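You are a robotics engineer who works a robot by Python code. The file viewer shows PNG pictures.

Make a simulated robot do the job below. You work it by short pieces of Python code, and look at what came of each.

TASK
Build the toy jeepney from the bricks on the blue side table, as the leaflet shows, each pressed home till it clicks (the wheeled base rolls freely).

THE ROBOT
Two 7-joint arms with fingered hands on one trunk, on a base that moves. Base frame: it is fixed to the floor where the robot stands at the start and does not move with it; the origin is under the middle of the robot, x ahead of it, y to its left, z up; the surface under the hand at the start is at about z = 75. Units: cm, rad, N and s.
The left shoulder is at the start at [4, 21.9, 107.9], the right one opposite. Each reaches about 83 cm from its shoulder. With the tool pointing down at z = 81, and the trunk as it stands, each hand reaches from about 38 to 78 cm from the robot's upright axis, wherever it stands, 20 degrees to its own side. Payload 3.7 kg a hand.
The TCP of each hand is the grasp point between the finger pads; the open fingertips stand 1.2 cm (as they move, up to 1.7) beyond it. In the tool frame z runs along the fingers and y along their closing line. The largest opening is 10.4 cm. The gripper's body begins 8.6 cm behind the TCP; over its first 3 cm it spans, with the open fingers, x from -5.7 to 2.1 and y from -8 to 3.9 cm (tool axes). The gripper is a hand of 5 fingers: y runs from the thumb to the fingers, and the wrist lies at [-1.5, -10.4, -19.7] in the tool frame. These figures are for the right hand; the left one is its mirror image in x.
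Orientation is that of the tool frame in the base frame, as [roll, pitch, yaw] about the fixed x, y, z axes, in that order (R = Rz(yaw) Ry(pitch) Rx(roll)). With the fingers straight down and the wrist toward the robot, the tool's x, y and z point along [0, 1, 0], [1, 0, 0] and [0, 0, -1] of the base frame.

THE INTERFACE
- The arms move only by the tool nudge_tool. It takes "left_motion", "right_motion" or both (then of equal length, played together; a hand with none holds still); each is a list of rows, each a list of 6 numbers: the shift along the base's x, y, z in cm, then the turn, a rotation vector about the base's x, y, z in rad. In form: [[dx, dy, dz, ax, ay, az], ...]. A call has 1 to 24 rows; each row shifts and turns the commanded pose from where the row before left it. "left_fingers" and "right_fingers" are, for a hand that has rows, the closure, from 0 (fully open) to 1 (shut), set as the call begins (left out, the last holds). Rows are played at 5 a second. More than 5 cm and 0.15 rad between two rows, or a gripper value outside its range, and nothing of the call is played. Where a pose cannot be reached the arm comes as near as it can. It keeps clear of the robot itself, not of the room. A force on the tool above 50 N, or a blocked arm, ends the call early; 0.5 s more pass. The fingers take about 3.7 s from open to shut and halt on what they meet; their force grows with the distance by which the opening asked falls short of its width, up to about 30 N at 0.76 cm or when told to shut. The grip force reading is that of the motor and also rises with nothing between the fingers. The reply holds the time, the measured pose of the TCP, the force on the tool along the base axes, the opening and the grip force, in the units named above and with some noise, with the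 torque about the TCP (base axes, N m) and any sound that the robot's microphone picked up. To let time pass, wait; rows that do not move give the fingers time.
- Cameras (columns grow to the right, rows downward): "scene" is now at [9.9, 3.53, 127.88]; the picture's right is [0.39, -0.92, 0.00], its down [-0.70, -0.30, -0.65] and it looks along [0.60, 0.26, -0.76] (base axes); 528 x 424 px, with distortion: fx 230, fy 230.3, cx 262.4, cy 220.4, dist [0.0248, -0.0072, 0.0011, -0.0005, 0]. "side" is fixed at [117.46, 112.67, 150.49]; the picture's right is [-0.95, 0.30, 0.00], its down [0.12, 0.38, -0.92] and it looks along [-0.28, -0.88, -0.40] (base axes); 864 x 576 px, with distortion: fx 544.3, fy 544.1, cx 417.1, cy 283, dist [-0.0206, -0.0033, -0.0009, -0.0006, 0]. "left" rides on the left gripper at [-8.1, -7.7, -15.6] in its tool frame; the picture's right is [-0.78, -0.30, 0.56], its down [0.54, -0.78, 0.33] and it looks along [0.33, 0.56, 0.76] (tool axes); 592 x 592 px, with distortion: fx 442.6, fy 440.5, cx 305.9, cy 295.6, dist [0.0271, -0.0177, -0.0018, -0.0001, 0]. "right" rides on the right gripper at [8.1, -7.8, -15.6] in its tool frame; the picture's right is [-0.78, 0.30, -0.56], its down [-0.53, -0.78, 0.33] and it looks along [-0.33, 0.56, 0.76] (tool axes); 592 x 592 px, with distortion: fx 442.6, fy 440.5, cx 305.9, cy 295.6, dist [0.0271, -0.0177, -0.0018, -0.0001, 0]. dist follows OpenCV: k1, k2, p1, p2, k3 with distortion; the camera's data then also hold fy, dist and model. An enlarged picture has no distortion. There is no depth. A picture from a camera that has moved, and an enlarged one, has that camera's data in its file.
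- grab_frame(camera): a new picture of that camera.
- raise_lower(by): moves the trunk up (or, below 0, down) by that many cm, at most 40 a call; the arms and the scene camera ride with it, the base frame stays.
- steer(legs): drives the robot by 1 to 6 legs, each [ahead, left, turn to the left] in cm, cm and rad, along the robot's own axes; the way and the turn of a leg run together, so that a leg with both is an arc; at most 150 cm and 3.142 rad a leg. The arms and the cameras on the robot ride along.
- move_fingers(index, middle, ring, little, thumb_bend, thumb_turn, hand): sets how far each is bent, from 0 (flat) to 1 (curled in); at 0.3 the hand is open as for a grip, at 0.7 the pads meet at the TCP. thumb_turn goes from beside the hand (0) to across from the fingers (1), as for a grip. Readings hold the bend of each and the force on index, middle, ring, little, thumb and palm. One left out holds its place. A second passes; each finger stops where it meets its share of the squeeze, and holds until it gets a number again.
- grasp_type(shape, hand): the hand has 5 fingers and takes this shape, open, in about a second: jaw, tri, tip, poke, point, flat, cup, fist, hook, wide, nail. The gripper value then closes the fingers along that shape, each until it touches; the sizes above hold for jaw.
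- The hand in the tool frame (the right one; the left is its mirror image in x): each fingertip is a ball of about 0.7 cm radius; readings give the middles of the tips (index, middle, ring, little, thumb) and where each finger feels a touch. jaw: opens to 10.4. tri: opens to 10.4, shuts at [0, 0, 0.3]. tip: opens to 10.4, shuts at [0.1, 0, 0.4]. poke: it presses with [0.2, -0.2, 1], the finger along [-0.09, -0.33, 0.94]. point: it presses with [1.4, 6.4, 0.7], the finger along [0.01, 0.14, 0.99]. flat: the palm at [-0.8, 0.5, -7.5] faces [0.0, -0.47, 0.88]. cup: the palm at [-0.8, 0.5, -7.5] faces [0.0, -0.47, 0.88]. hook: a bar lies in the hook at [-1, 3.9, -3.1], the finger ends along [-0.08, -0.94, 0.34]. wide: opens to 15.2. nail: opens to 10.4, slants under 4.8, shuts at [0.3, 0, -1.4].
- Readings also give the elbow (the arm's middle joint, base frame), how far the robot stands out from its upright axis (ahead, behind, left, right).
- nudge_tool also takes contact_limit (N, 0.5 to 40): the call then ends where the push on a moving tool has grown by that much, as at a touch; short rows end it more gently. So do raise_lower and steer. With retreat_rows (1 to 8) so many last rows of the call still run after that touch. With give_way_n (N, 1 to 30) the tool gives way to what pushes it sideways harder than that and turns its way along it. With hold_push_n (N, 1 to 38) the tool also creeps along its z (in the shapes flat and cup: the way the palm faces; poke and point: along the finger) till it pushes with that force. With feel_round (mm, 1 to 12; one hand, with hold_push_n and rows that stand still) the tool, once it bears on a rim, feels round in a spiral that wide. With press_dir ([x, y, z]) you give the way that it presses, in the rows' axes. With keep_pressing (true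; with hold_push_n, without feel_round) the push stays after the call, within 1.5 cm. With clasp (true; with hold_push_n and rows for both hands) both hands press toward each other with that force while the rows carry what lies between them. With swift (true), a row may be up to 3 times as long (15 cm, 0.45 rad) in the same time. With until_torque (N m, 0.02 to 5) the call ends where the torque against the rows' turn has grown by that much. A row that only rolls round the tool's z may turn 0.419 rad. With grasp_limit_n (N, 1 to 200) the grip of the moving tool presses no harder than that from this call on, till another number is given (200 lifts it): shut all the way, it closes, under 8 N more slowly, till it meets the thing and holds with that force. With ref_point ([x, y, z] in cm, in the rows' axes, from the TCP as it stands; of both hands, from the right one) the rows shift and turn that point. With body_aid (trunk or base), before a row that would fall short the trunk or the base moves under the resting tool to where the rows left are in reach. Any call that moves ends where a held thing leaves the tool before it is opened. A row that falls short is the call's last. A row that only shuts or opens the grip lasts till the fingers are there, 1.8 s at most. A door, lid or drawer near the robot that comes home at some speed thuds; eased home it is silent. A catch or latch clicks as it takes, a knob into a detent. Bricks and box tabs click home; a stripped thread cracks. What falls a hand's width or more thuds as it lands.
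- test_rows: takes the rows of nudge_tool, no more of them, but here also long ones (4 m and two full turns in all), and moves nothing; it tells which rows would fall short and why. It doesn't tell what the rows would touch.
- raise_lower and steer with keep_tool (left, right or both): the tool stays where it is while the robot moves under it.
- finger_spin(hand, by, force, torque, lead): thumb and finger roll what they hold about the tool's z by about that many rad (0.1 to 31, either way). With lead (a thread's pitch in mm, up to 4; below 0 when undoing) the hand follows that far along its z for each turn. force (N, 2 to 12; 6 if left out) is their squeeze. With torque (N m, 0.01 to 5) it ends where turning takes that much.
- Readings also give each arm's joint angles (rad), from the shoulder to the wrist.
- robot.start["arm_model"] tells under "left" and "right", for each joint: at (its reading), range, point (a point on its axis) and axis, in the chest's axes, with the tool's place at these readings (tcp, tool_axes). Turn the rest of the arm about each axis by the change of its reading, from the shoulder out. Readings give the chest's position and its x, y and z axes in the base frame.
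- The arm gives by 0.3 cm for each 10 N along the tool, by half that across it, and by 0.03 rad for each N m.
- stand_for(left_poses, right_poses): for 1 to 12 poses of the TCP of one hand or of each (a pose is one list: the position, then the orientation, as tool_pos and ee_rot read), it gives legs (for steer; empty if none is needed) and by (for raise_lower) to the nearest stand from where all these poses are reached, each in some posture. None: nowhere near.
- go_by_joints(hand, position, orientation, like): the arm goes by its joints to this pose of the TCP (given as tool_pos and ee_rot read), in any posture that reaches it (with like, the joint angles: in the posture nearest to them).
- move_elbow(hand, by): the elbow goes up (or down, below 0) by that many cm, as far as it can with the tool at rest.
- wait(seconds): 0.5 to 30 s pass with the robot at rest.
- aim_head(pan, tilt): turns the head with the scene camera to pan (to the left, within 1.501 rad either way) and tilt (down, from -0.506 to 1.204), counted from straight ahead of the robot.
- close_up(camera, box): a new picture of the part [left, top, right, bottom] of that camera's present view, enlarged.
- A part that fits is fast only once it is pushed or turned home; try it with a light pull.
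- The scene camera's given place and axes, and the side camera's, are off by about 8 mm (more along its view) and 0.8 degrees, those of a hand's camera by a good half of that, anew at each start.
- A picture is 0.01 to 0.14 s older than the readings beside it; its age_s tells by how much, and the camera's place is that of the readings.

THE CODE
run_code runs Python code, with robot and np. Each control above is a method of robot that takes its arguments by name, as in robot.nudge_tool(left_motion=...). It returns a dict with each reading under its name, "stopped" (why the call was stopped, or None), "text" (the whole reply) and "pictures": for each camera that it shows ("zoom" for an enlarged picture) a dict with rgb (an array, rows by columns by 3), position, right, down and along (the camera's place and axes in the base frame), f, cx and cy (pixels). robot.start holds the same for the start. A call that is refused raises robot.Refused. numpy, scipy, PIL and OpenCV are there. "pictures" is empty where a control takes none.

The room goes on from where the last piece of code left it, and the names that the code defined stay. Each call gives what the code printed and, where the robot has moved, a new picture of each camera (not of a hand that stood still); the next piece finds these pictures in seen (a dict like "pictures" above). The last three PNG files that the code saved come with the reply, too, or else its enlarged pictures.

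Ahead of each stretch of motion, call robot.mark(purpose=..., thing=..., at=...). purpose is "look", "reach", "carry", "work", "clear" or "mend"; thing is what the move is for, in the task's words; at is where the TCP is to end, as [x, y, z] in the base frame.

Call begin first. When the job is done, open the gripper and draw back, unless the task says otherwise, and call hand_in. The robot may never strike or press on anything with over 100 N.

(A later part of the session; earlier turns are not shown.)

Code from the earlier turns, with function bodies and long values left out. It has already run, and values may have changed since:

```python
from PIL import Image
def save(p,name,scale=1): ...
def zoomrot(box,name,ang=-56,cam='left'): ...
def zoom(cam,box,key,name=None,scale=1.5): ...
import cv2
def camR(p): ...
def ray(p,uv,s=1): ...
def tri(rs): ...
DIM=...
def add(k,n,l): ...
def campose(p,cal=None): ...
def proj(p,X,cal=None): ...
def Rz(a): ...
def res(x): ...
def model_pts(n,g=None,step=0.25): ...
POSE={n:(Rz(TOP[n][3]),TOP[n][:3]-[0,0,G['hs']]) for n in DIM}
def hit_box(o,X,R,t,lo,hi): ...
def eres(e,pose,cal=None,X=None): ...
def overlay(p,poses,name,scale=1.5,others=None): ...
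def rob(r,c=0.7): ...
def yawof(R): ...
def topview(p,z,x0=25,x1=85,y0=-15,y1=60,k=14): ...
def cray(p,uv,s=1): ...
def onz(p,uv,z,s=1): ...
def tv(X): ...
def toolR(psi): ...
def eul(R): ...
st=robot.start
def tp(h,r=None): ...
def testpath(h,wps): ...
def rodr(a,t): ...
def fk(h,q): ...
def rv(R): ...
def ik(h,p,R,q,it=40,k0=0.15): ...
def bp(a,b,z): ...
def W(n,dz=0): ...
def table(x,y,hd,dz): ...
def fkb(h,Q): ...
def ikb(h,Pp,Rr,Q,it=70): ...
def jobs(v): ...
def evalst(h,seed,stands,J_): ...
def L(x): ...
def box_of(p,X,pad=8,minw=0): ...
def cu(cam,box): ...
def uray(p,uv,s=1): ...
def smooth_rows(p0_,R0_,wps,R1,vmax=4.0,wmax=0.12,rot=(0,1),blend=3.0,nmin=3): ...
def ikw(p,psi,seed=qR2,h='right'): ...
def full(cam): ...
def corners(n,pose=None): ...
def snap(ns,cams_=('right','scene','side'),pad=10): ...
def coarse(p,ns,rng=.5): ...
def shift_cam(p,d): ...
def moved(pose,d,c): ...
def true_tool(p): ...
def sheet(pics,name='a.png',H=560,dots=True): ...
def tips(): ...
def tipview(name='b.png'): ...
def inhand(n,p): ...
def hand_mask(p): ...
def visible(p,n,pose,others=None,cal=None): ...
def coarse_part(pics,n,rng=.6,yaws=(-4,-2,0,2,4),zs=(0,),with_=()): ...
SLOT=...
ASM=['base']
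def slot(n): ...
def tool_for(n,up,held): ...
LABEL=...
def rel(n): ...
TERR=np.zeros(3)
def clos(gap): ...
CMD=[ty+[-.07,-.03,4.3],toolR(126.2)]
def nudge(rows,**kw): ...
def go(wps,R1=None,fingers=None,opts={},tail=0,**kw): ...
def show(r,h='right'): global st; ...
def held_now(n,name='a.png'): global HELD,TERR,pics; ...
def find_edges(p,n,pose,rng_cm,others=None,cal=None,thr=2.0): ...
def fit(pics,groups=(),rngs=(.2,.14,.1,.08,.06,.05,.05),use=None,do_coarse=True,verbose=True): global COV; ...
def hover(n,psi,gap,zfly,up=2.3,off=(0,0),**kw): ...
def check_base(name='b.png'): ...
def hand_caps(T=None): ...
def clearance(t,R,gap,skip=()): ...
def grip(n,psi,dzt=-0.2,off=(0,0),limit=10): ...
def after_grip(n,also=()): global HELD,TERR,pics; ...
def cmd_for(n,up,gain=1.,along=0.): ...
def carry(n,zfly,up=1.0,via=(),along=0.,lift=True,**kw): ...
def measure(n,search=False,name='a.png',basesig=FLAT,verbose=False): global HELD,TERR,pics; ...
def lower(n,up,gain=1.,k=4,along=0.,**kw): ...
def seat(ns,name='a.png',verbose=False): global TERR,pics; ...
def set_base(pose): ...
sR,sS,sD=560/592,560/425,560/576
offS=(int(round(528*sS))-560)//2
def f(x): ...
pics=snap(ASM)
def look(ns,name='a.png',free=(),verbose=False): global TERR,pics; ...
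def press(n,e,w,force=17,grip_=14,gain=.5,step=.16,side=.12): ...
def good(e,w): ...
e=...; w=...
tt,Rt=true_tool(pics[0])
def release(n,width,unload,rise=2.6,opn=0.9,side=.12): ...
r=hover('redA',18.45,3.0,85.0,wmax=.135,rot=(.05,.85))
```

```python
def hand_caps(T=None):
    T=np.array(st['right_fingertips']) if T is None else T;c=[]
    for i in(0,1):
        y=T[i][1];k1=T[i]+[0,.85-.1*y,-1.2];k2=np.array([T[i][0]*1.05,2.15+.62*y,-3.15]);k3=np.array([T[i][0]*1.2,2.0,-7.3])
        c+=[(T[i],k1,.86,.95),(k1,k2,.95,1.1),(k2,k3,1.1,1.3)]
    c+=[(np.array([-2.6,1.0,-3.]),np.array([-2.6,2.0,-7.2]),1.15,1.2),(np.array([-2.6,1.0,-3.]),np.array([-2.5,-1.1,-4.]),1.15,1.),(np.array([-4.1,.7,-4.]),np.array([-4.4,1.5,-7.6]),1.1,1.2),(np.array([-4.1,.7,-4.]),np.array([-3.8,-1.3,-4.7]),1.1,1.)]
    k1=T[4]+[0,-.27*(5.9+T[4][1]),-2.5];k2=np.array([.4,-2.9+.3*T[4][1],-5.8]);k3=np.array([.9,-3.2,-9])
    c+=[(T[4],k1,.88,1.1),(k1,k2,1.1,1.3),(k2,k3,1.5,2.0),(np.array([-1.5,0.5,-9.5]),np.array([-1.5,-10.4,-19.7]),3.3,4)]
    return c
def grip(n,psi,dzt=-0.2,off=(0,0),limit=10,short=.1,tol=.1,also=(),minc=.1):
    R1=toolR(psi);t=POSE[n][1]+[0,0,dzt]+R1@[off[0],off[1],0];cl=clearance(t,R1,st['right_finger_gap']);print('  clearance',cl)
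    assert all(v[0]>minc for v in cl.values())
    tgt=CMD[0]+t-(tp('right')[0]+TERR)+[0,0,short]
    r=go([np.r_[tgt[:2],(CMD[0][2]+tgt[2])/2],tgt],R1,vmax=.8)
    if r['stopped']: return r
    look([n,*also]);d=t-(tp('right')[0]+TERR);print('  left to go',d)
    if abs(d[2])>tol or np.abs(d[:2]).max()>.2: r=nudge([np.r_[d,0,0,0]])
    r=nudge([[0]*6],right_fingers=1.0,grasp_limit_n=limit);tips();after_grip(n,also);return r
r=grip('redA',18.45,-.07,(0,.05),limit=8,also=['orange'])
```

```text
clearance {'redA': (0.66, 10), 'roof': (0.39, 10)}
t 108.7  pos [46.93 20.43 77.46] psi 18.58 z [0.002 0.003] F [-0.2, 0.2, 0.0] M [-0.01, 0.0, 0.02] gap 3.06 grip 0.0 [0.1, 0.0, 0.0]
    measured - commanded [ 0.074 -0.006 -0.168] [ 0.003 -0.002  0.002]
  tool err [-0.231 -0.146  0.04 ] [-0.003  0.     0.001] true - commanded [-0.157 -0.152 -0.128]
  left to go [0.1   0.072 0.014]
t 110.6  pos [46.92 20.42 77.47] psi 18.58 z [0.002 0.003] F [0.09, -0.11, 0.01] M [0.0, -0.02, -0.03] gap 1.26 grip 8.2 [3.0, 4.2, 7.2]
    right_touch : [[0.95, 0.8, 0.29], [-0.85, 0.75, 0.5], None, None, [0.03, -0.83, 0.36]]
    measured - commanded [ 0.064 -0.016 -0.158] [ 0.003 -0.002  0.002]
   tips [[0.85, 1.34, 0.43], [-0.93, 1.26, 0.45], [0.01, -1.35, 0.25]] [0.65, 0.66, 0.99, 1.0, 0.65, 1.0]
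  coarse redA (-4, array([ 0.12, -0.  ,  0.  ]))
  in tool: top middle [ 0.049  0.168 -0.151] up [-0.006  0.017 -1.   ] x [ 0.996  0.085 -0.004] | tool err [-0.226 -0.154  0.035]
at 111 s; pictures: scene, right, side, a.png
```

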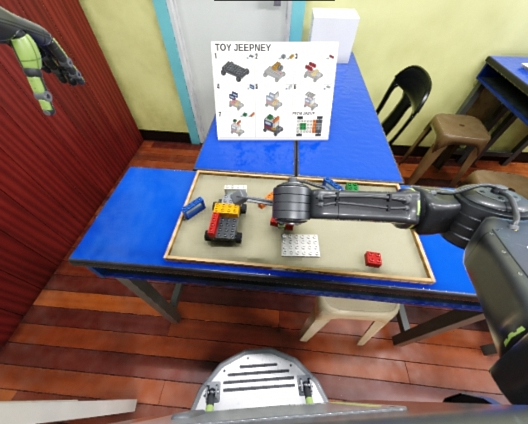

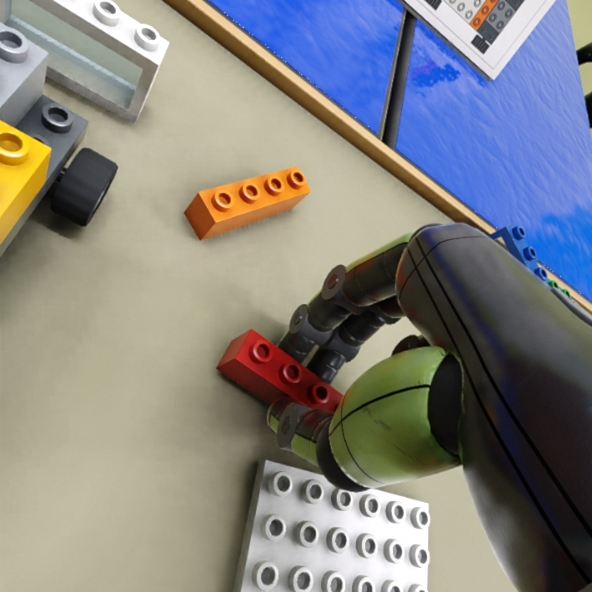

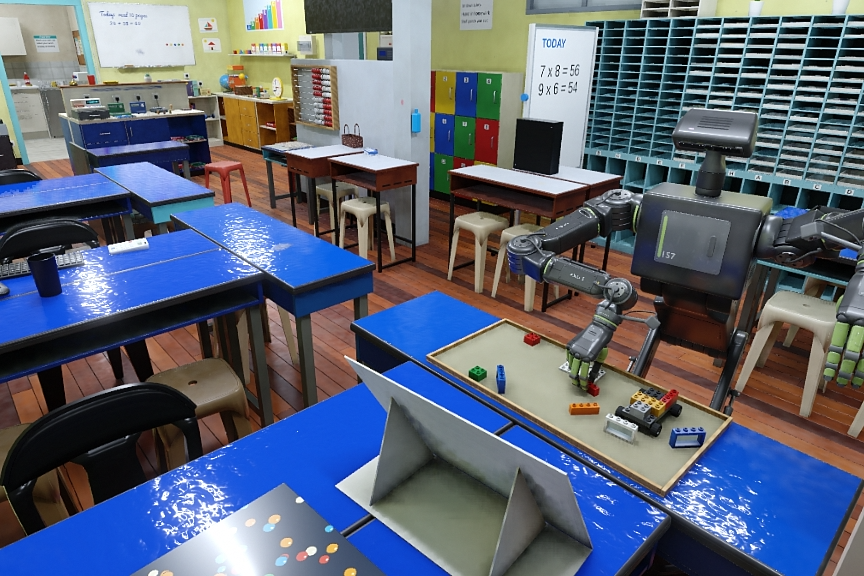

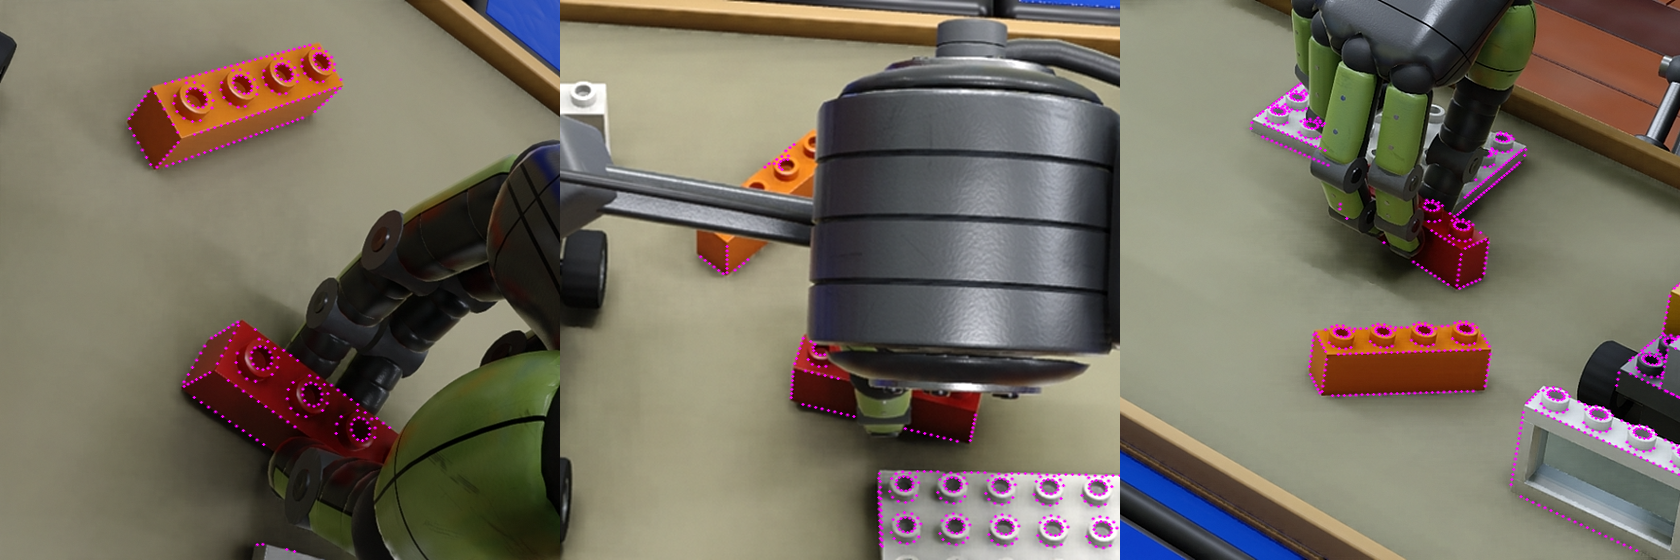

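```python
r=carry('redA',84.5,up=1.3,along=-.55,wmax=.14,rot=(.1,.85));tips()
if not r['stopped']: e,w=measure('redA',True)
```

```text
clearance at the place {'base': (0.2, 0), 'redB': (1.24, 3)}
t 115.3  pos [37.62 29.66 81.95] psi 119.89 z [-0.008  0.019] F [0.2, 0.1, -0.9] M [0.02, 0.02, 0.0] gap 1.25 grip 8.0 [2.9, 4.5, 7.5]
    right_touch : [[0.88, 0.84, 0.33], [-0.81, 0.66, 0.42], None, None, [-0.1, -0.81, 0.22]]
    measured - commanded [-0.019 -0.205 -0.11 ] [0.003 0.004 0.001]
   tips [[0.8, 1.32, 0.35], [-0.93, 1.26, 0.45], [0.01, -1.35, 0.25]] [0.66, 0.66, 1.0, 1.0, 0.65, 1.0]
  coarse base (0, array([0.02, 0.02, 0.  ]))
  coarse redA (1.5, array([ 0.18,  0.06, -0.15]))
  in tool: top middle [-0.124  0.114 -0.022] up [-0.018  0.021 -1.   ] x [ 0.998  0.055 -0.017] | tool err [-0.089 -0.167  0.073]
  redA off its place (along, across, up) [-0.438 -0.255  1.256] turn deg [-0.21   0.998  1.598] | base [39.718 33.582 78.871] 25.17
at 115 s; pictures: scene, right, side, a.png
```

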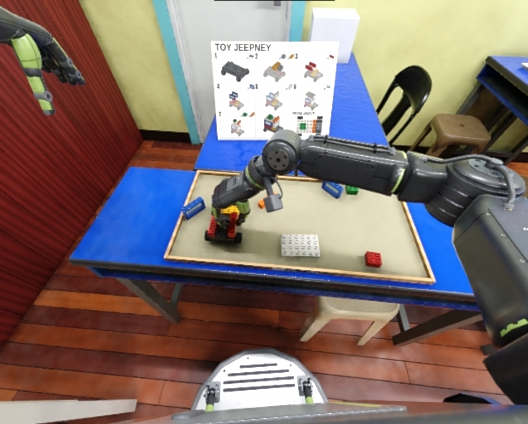

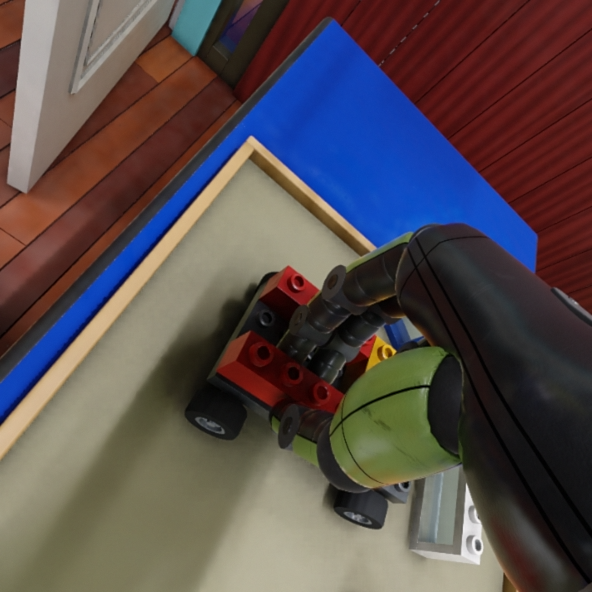

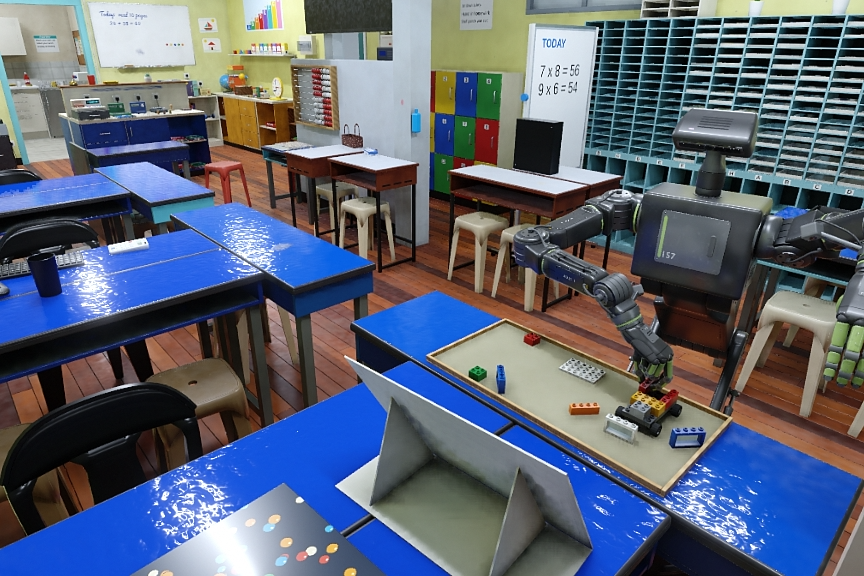

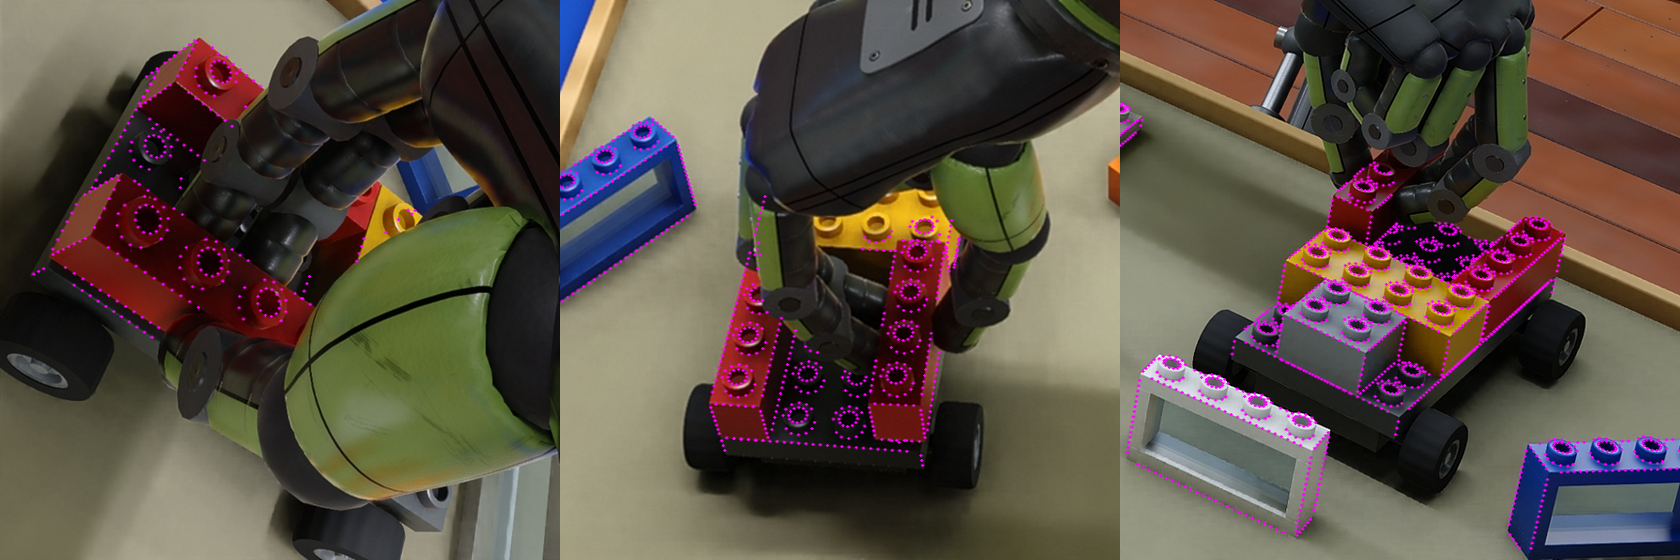

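```python
r=lower('redA',.58,gain=.85,along=-.05,right_fingers=1.0,grasp_limit_n=11);e,w=measure('redA',True,'b.png')
if good(e,w):
    r=press('redA',e,w,force=15,grip_=13);tips();e,w=measure('redA',True)
```

```text
t 116.5  pos [37.91 30.17 81.28] psi 118.57 z [0.003 0.023] F [-0.5, -0.9, 0.1] M [0.03, -0.01, 0.03] gap 1.11 grip 11.4 [4.2, 6.4, 10.6]
    right_touch : [[0.78, 0.72, 0.25], [-0.78, 0.68, 0.4], None, None, [-0.11, -0.79, 0.32]]
    measured - commanded [ 0.054 -0.075 -0.101] [-0.002  0.006  0.002]
  coarse base (0, array([-0.04, -0.04,  0.  ]))
  coarse redA (1.5, array([ 0.06, -0.06, -0.15]))
  in tool: top middle [-0.012 -0.077 -0.085] up [-0.026  0.028 -0.999] x [ 0.999  0.022 -0.026] | tool err [-0.106 -0.129 -0.029]
  redA off its place (along, across, up) [-0.053 -0.088  0.544] turn deg [-0.538  0.89   2.259] | base [39.718 33.583 78.87 ] 25.19
at 117 s; pictures: scene, right, side, b.png
```

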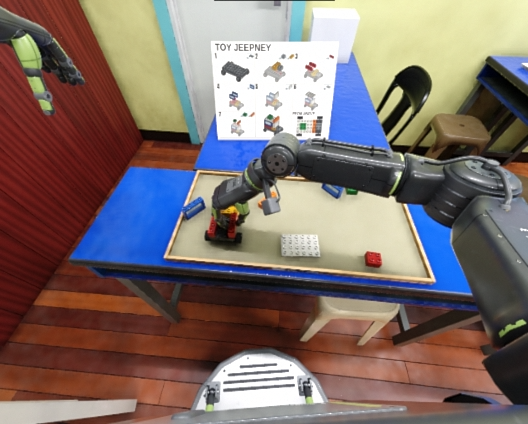

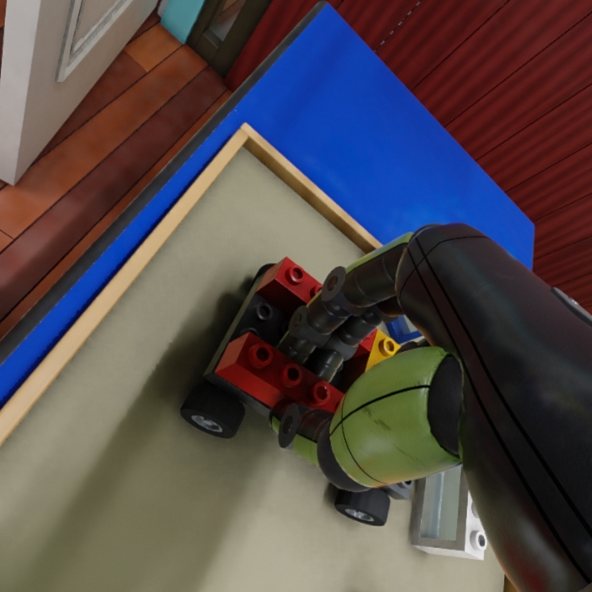

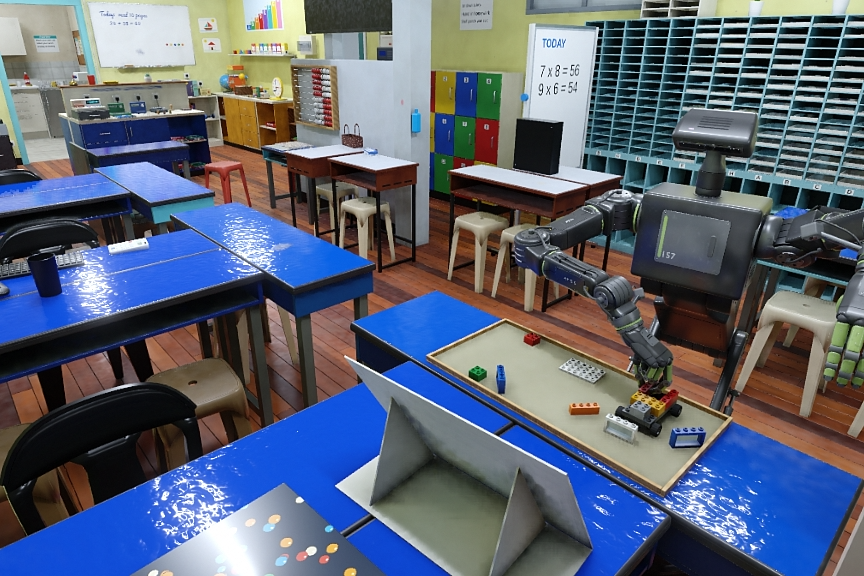

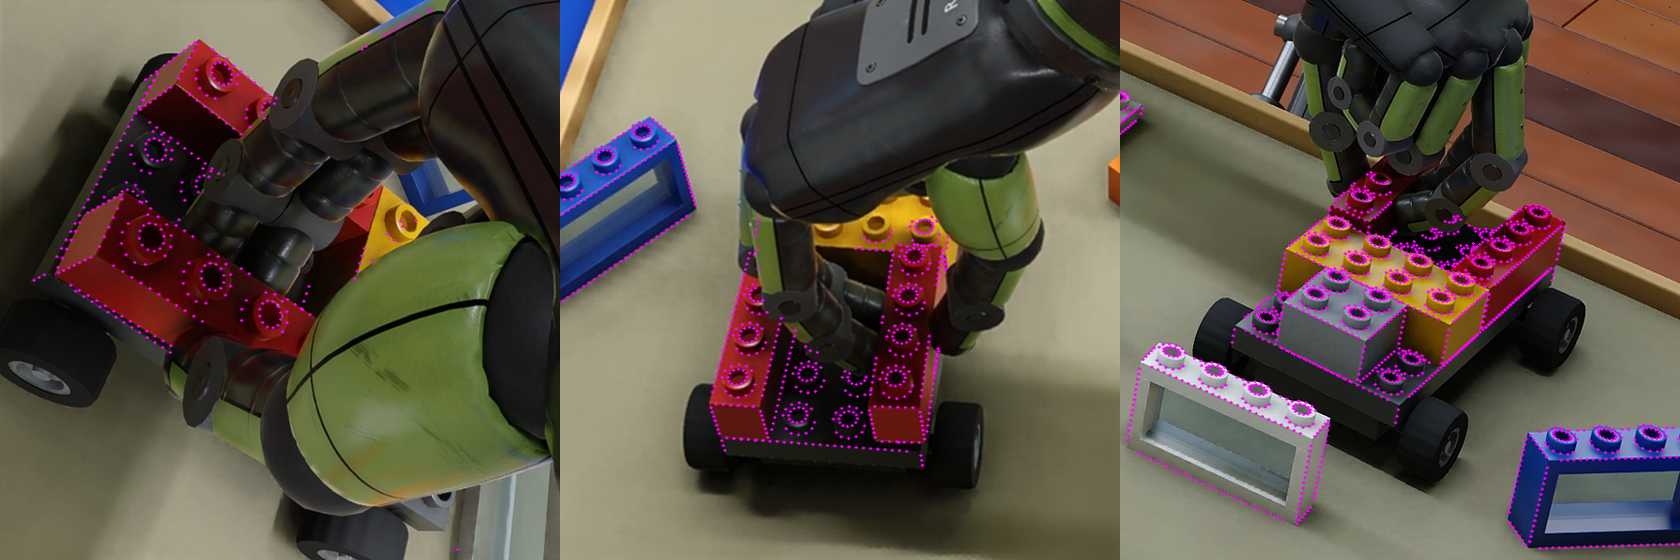

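```python
r=lower('redA',.5,gain=1.0,along=-.02,k=3);e,w=measure('redA',True,'b.png')
if good(e,w):
    r=press('redA',e,w,force=15,grip_=12);tips();e,w=measure('redA',True)
```

```text
t 117.2  pos [37.88 30.17 81.27] psi 116.33 z [0.016 0.035] F [0.7, -0.6, 0.0] M [-0.01, 0.02, -0.01] gap 1.11 grip 10.9 [4.2, 6.3, 10.6]
    right_touch : [[0.79, 0.67, 0.32], [-0.84, 0.73, 0.4], None, None, [-0.11, -0.77, 0.35]]
    measured - commanded [ 0.047 -0.142 -0.068] [-0.005  0.005  0.002]
  coarse base (0, array([0.08, 0.02, 0.  ]))
  coarse redA (0, array([-0.12, -0.12, -0.15]))
  in tool: top middle [ 0.197 -0.189 -0.009] up [-0.029  0.026 -0.999] x [ 0.999  0.023 -0.029] | tool err [0.024 0.06  0.049]
  redA off its place (along, across, up) [-0.128 -0.055  0.528] turn deg [-0.029  0.089 -0.087] | base [39.775 33.609 78.869] 25.18
at 117 s; pictures: scene, side, b.png
```

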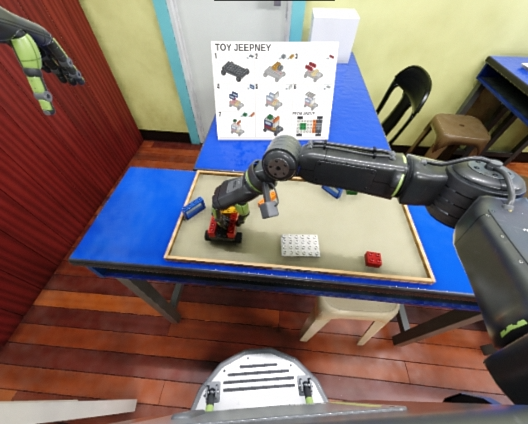

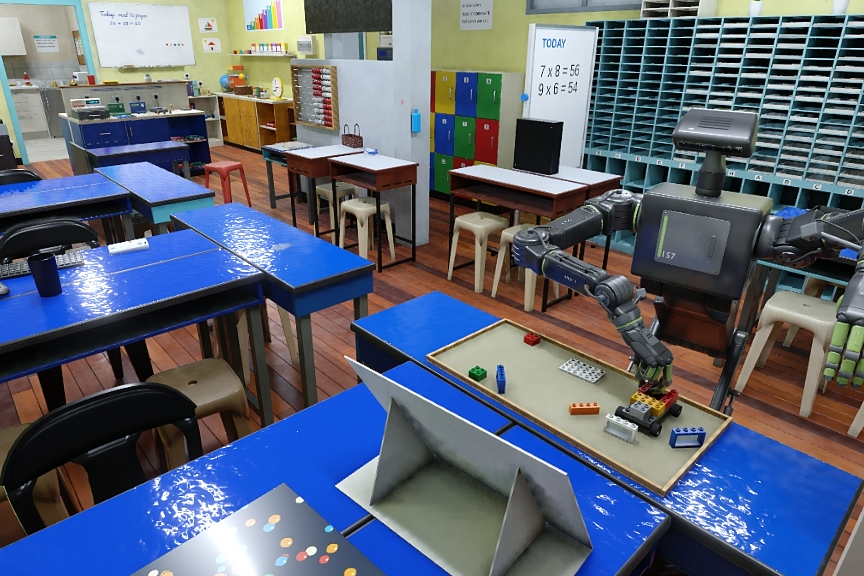

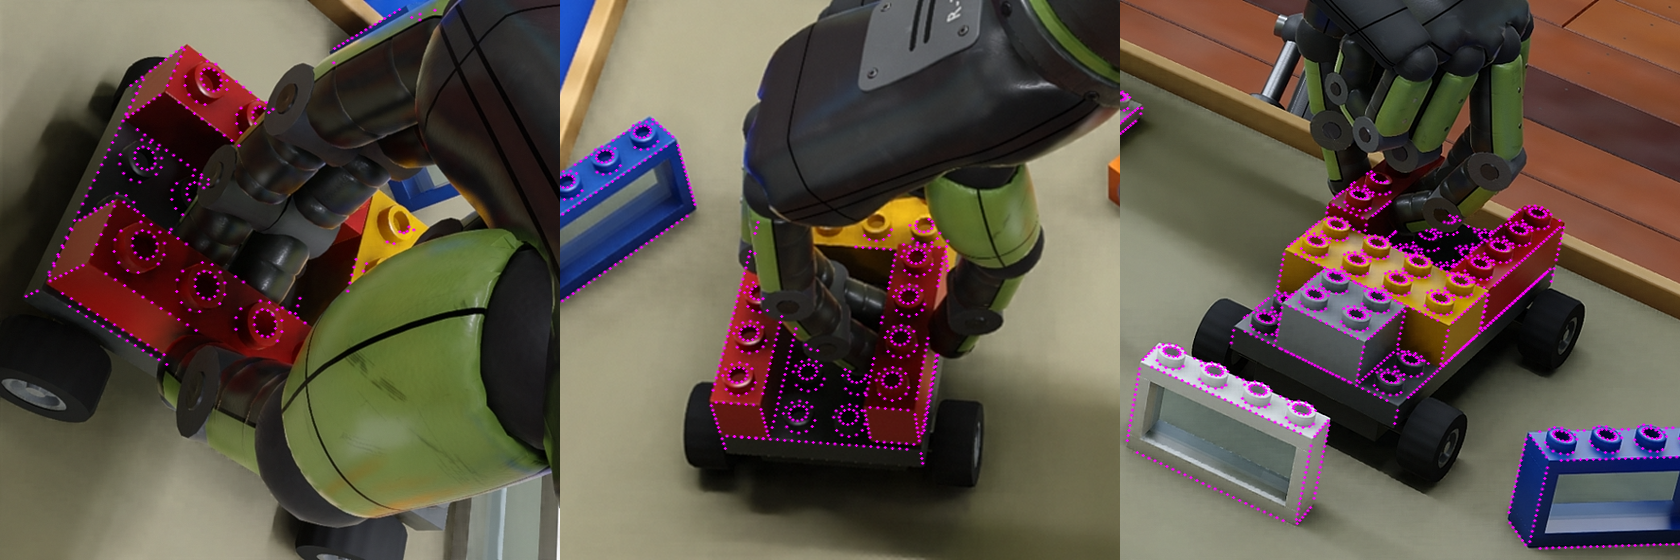

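```python
def set_and_press(n,e,w,force=15,grip_=13,along=0.,gain=.5,search=True):
    Rb_=POSE['base'][0];ww=-Rb_@w*gain;tt=tp('right')[0]+TERR;arm=tt-(POSE[n][1]-POSE[n][0][:,2]*DIM[n][2])
    c=-Rb_@[e[0]-along,e[1],0]+np.cross(ww,arm);d=e[2]-.2-.03;k=max(2,int(np.ceil(d/.13)))
    robot.mark(purpose='work',thing=LABEL[n],at=L(tt+c-[0,0,e[2]]))
    r=nudge([np.r_[c[:2],-.03,ww]]+[[0,0,-d/k,0,0,0]]*k);e,w=measure(n,search,'b.png')
    if np.abs(e[:2]).max()<.06 and abs(np.degrees(w[2]))<1 and e[2]<.39 and np.degrees(np.abs(w)).max()<2.5:
        d=.2+force/15.5;k=int(np.ceil(d/.17))
        r=nudge([[0,-.15*d/k,-d/k,0,0,0]]*k+[[0]*6]*2,right_fingers=1.0,grasp_limit_n=grip_);e,w=measure(n,search)
    return e,w
e,w=set_and_press('redA',e,w,along=-.02)
```

```text
t 118.3  pos [38.08 30.2  80.98] psi 116.33 z [0.015 0.037] F [-0.1, -0.3, 3.4] M [0.01, -0.01, 0.04] gap 1.11 grip 10.9 [3.8, 6.0, 10.3]
    right_touch : [[0.81, 0.68, 0.26], [-0.84, 0.72, 0.4], None, None, [0.08, -0.91, 0.32]]
    measured - commanded [ 0.174 -0.207 -0.03 ] [-0.004  0.006  0.002]
  coarse base (0, array([0.02, 0.02, 0.  ]))
  coarse redA (0, array([0.12, 0.18, 0.15]))
  in tool: top middle [ 0.031 -0.083 -0.144] up [-0.031  0.019 -0.999] x [ 0.999  0.025 -0.03 ] | tool err [-0.18  -0.043  0.011]
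  redA off its place (along, across, up) [-0.001 -0.016  0.343] turn deg [ 0.44   0.231 -0.012] | base [39.771 33.618 78.868] 25.06
t 120.2  pos [37.97 30.32 80.34] psi 116.28 z [0.016 0.047] F [0.33, -0.74, 15.32] M [-0.04, 0.0, 0.01] gap 1.23 grip 13.6 [5.8, 9.0, 15.3]
    right_touch : [[0.87, 0.7, 0.32], [-0.77, 0.7, 0.33], None, None, [0.03, -0.91, 0.33]]
    measured - commanded [0.064 0.088 0.497] [0.007 0.006 0.001]
  coarse base (0, array([-0.04, -0.04,  0.  ]))
  coarse redA (0, array([ 0.06, -0.06,  0.3 ]))
  in tool: top middle [ 0.059 -0.165 -0.499] up [-0.033  0.007 -0.999] x [ 0.999  0.023 -0.032] | tool err [-0.107 -0.093 -0.013]
  redA off its place (along, across, up) [0.008 0.004 0.03 ] turn deg [1.586 0.035 0.017] | base [39.73  33.6   78.868] 25.05
at 120 s; pictures: scene, right, side, b.png, a.png
```

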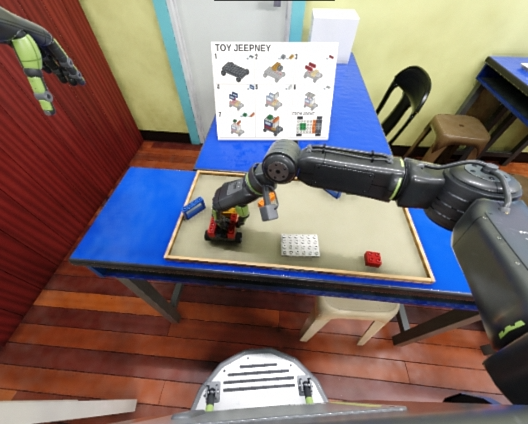

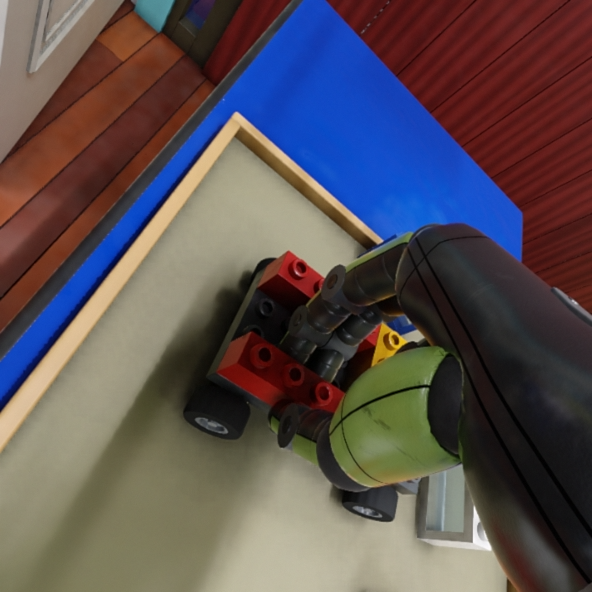

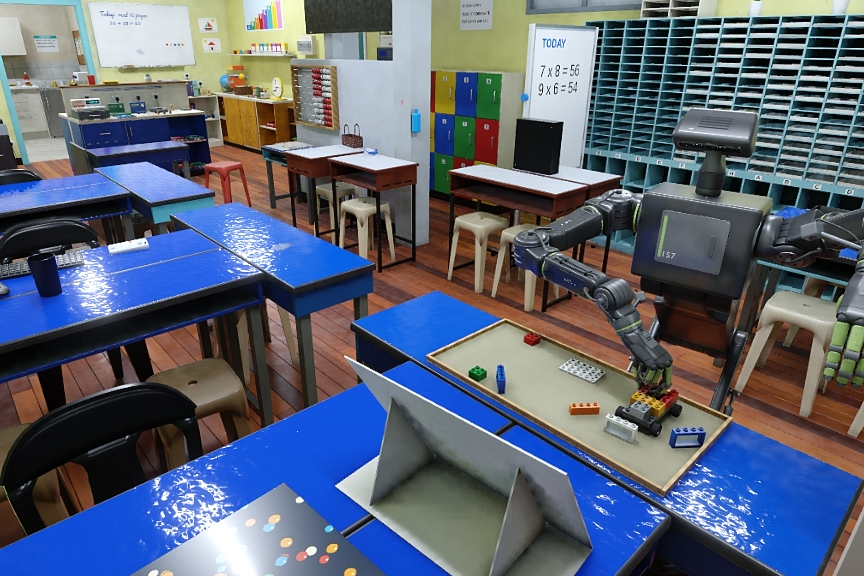

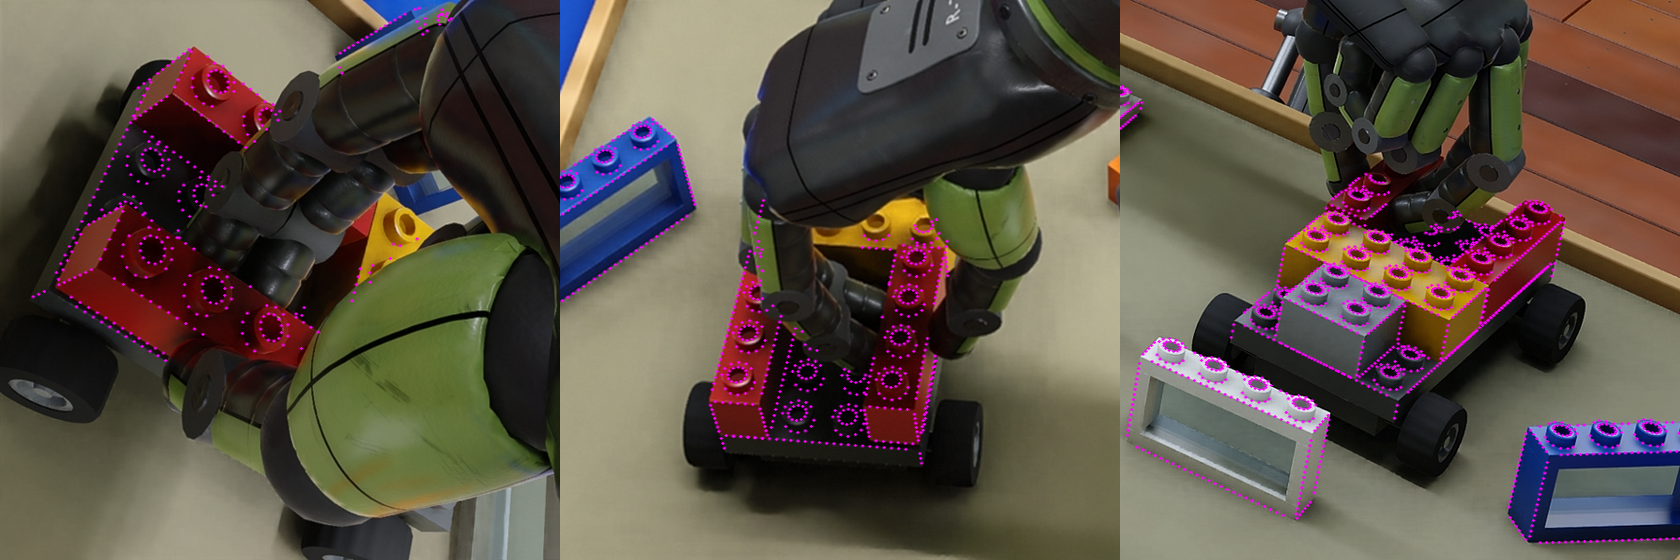

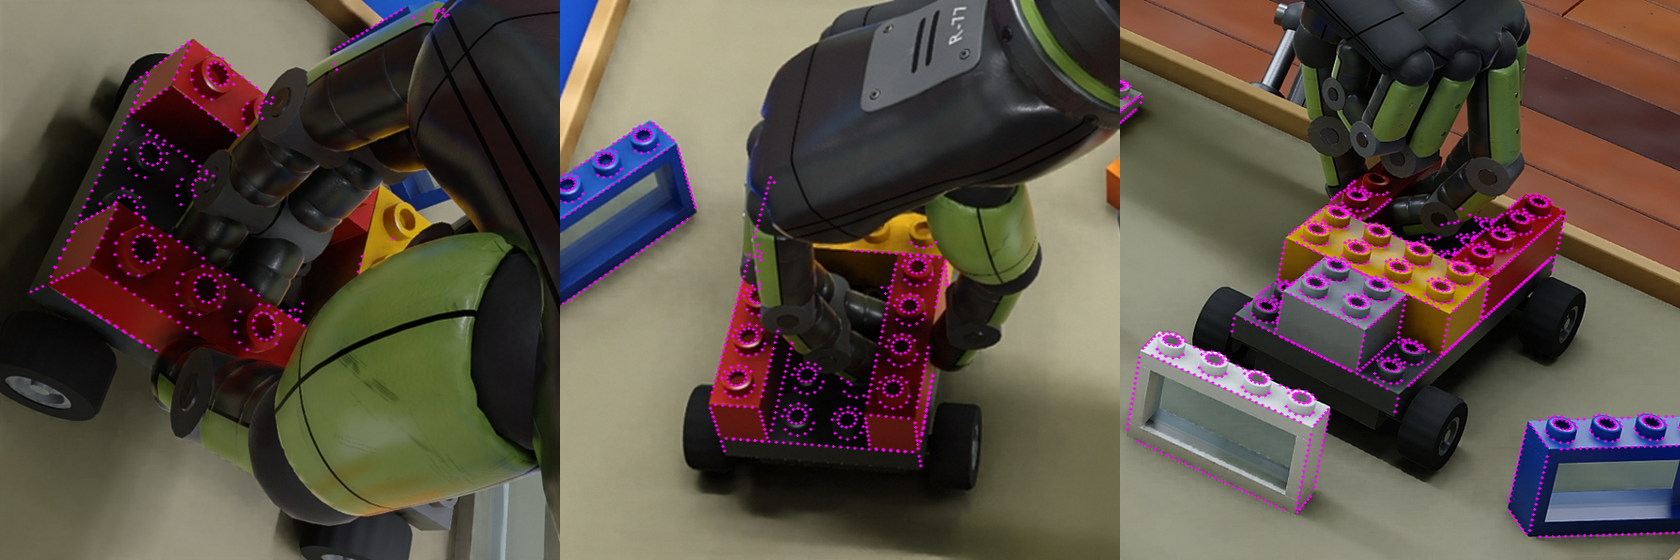

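```python
def right_up(n,e,w,down=.3,gain=1.,side=0.,k=4,**kw):
    Rb_=POSE['base'][0];ww=-Rb_@(w*[1,1,0])*gain;tt=tp('right')[0]+TERR;arm=tt-(POSE[n][1]-POSE[n][0][:,2]*DIM[n][2])
    c=np.cross(ww,arm)+Rb_[:,1]*side;c[2]=-down
    r=nudge([np.r_[c,ww]/k]*k+[[0]*6]*2,**kw);return measure(n,True)
e,w=right_up('redA',e,w,down=.25,side=.05)
```

```text
t 121.5  pos [38.12 30.3  80.43] psi 116.10 z [0.032 0.028] F [0.54, -2.08, 19.54] M [-0.04, 0.08, 0.0] gap 1.18 grip 12.9 [12.4, 7.2, 15.4]
    right_touch : [[1.03, 0.93, 0.75], [-0.78, 0.56, 0.28], None, None, [-0.05, -0.88, 0.41]]
    heard : click
    measured - commanded [ 0.253 -0.013  0.837] [ 0.013  0.002 -0.003]
  coarse base (0, array([0.14, 0.08, 0.  ]))
  coarse redA (0, array([ 0.06,  0.  , -0.15]))
  in tool: top middle [ 0.008 -0.157 -0.328] up [-0.039  0.009 -0.999] x [ 0.999  0.021 -0.039] | tool err [-0.193 -0.019  0.042]
  redA off its place (along, across, up) [0.004 0.001 0.009] turn deg [ 0.213  0.089 -0.083] | base [39.854 33.659 78.868] 25.05
at 122 s; pictures: scene, side, a.png
```

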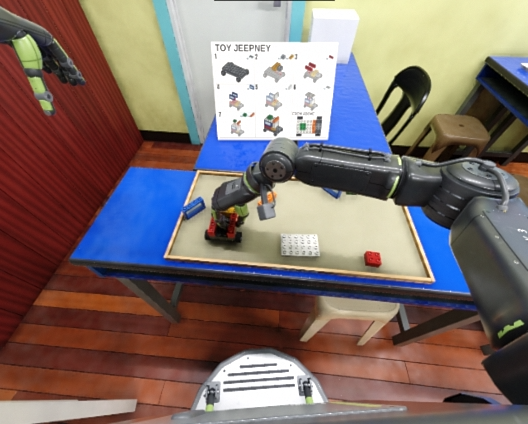

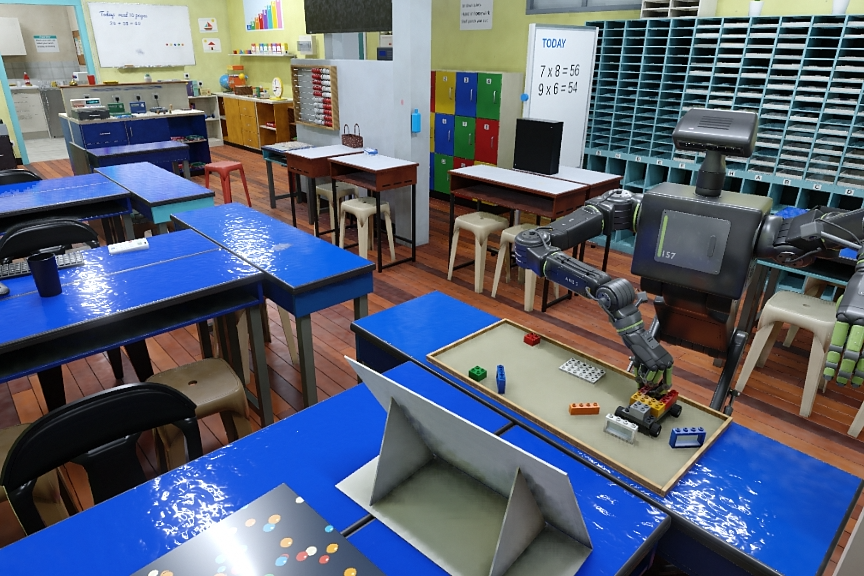

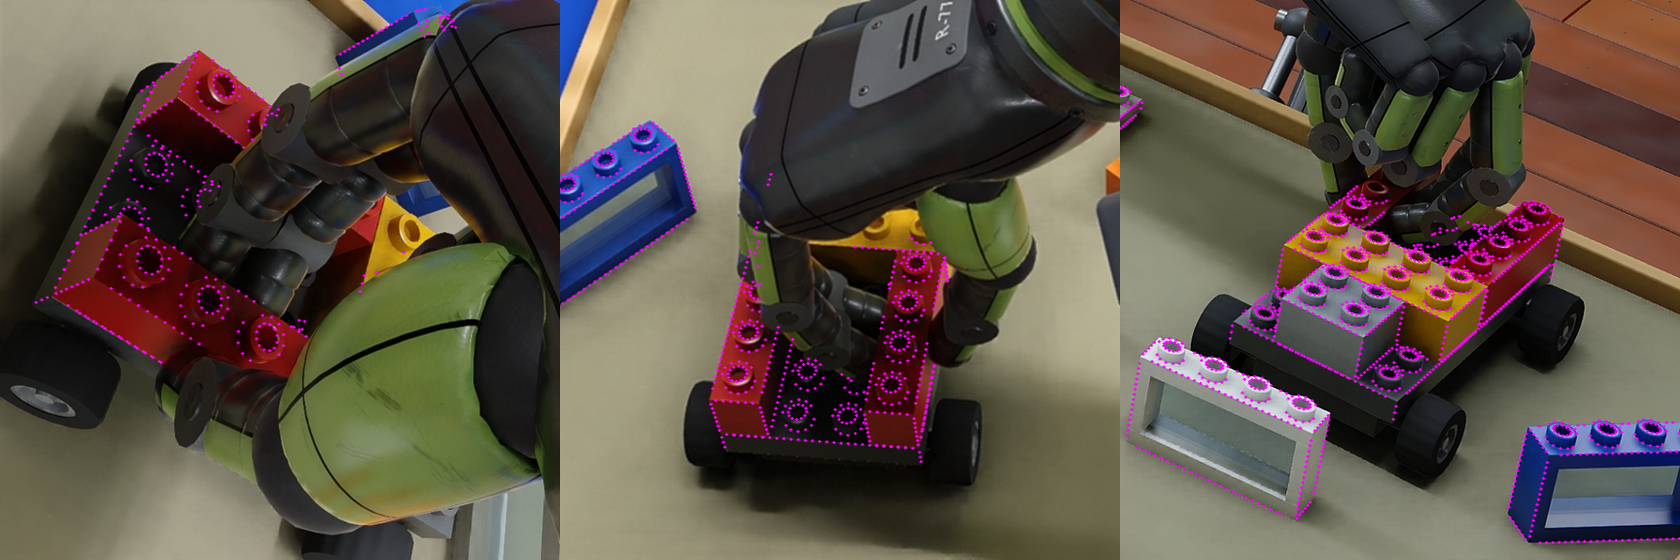

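```python
def faceview(p,n,side,k=110):
    R,t=POSE[n];xx,zz=np.meshgrid(np.arange(-3.6,3.6,1/k),np.arange(.6,-4.2,-1/k))
    uv=proj(p,np.c_[xx.ravel(),np.full(xx.size,side*.78),zz.ravel()]@R.T+t).astype(np.float32).reshape(*xx.shape,2)
    im=cv2.remap(np.asarray(p['rgb'],np.uint8),uv[...,0],uv[...,1],cv2.INTER_CUBIC);im=(255*(im/255.)**.6).astype(np.uint8)
    for z in np.arange(0,3.9,.2): cv2.line(im,(380,int((.6+z)*k)),(380+(40 if abs(z-round(z))<.01 else 15),int((.6+z)*k)),(255,0,255),1)
    return im
ps=snap(['blueL','ws'],('side',));fit(ps,verbose=False)
Image.fromarray(np.concatenate([faceview(ps[0],'blueL',1),faceview(ps[0],'ws',-1)],1)).save('c.png')
SLOT['blueL']=(-3.2,-2.4,5.76,0);SLOT['blueR']=(-3.2,2.4,5.76,180)
r=release('redA',1.6,1.15,side=.08)
OFFS=np.array([-.03,-.15,-.12])
r=hover('blueL',75.5,3.2,85.0,up=2.4);tips();print(r['right_joint angles'])
look(['blueL']);check_base()
```

```text
t 122.4  pos [37.99 30.22 80.58] psi 116.28 z [0.032 0.015] F [0.7, -0.1, 2.7] M [-0.04, 0.02, 0.02] gap 1.12 grip 12.6 [4.5, 7.1, 11.8]
    right_touch : [[0.91, 0.67, 0.46], [-0.78, 0.74, 0.32], None, None, [0.01, -0.89, 0.29]]
    measured - commanded [ 0.123 -0.185 -0.163] [-0.001  0.002 -0.   ]
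t 125.0  pos [37.99 30.15 83.15] psi 116.28 z [0.032 0.014] F [0.2, -0.1, 0.5] M [0.03, -0.01, 0.02] gap 2.56 grip 0.2 [0.0, 0.0, 0.1]
    measured - commanded [ 0.123 -0.255 -0.193] [-0.002  0.001 -0.   ]
t 127.5  pos [38.66 43.79 81.73] psi 75.53 z [-0.005 -0.001] F [0.1, -0.5, -0.7] M [0.0, -0.02, -0.01] gap 3.14 grip 0.2 [0.1, 0.0, 0.1]
    measured - commanded [ 0.063 -0.276 -0.294] [-0.001  0.006  0.   ]
   tips [[0.74, 2.31, 0.37], [-0.86, 2.31, 0.39], [0.01, -2.39, 0.31]] [0.58, 0.58, 0.95, 0.96, 0.58, 1.0]
[1.449, -0.019, -1.609, 1.22, 1.105, -0.942, 0.635]
  tool err [-0.171 -0.044  0.028] [0.002 0.001 0.   ] true - commanded [-0.107 -0.32  -0.266]
  coarse base (0, array([0.08, 0.02, 0.  ]))
  base [39.887 33.676 78.867] 24.995895126810378
at 127 s; pictures: scene, right, side, c.png, a.png, b.png
```

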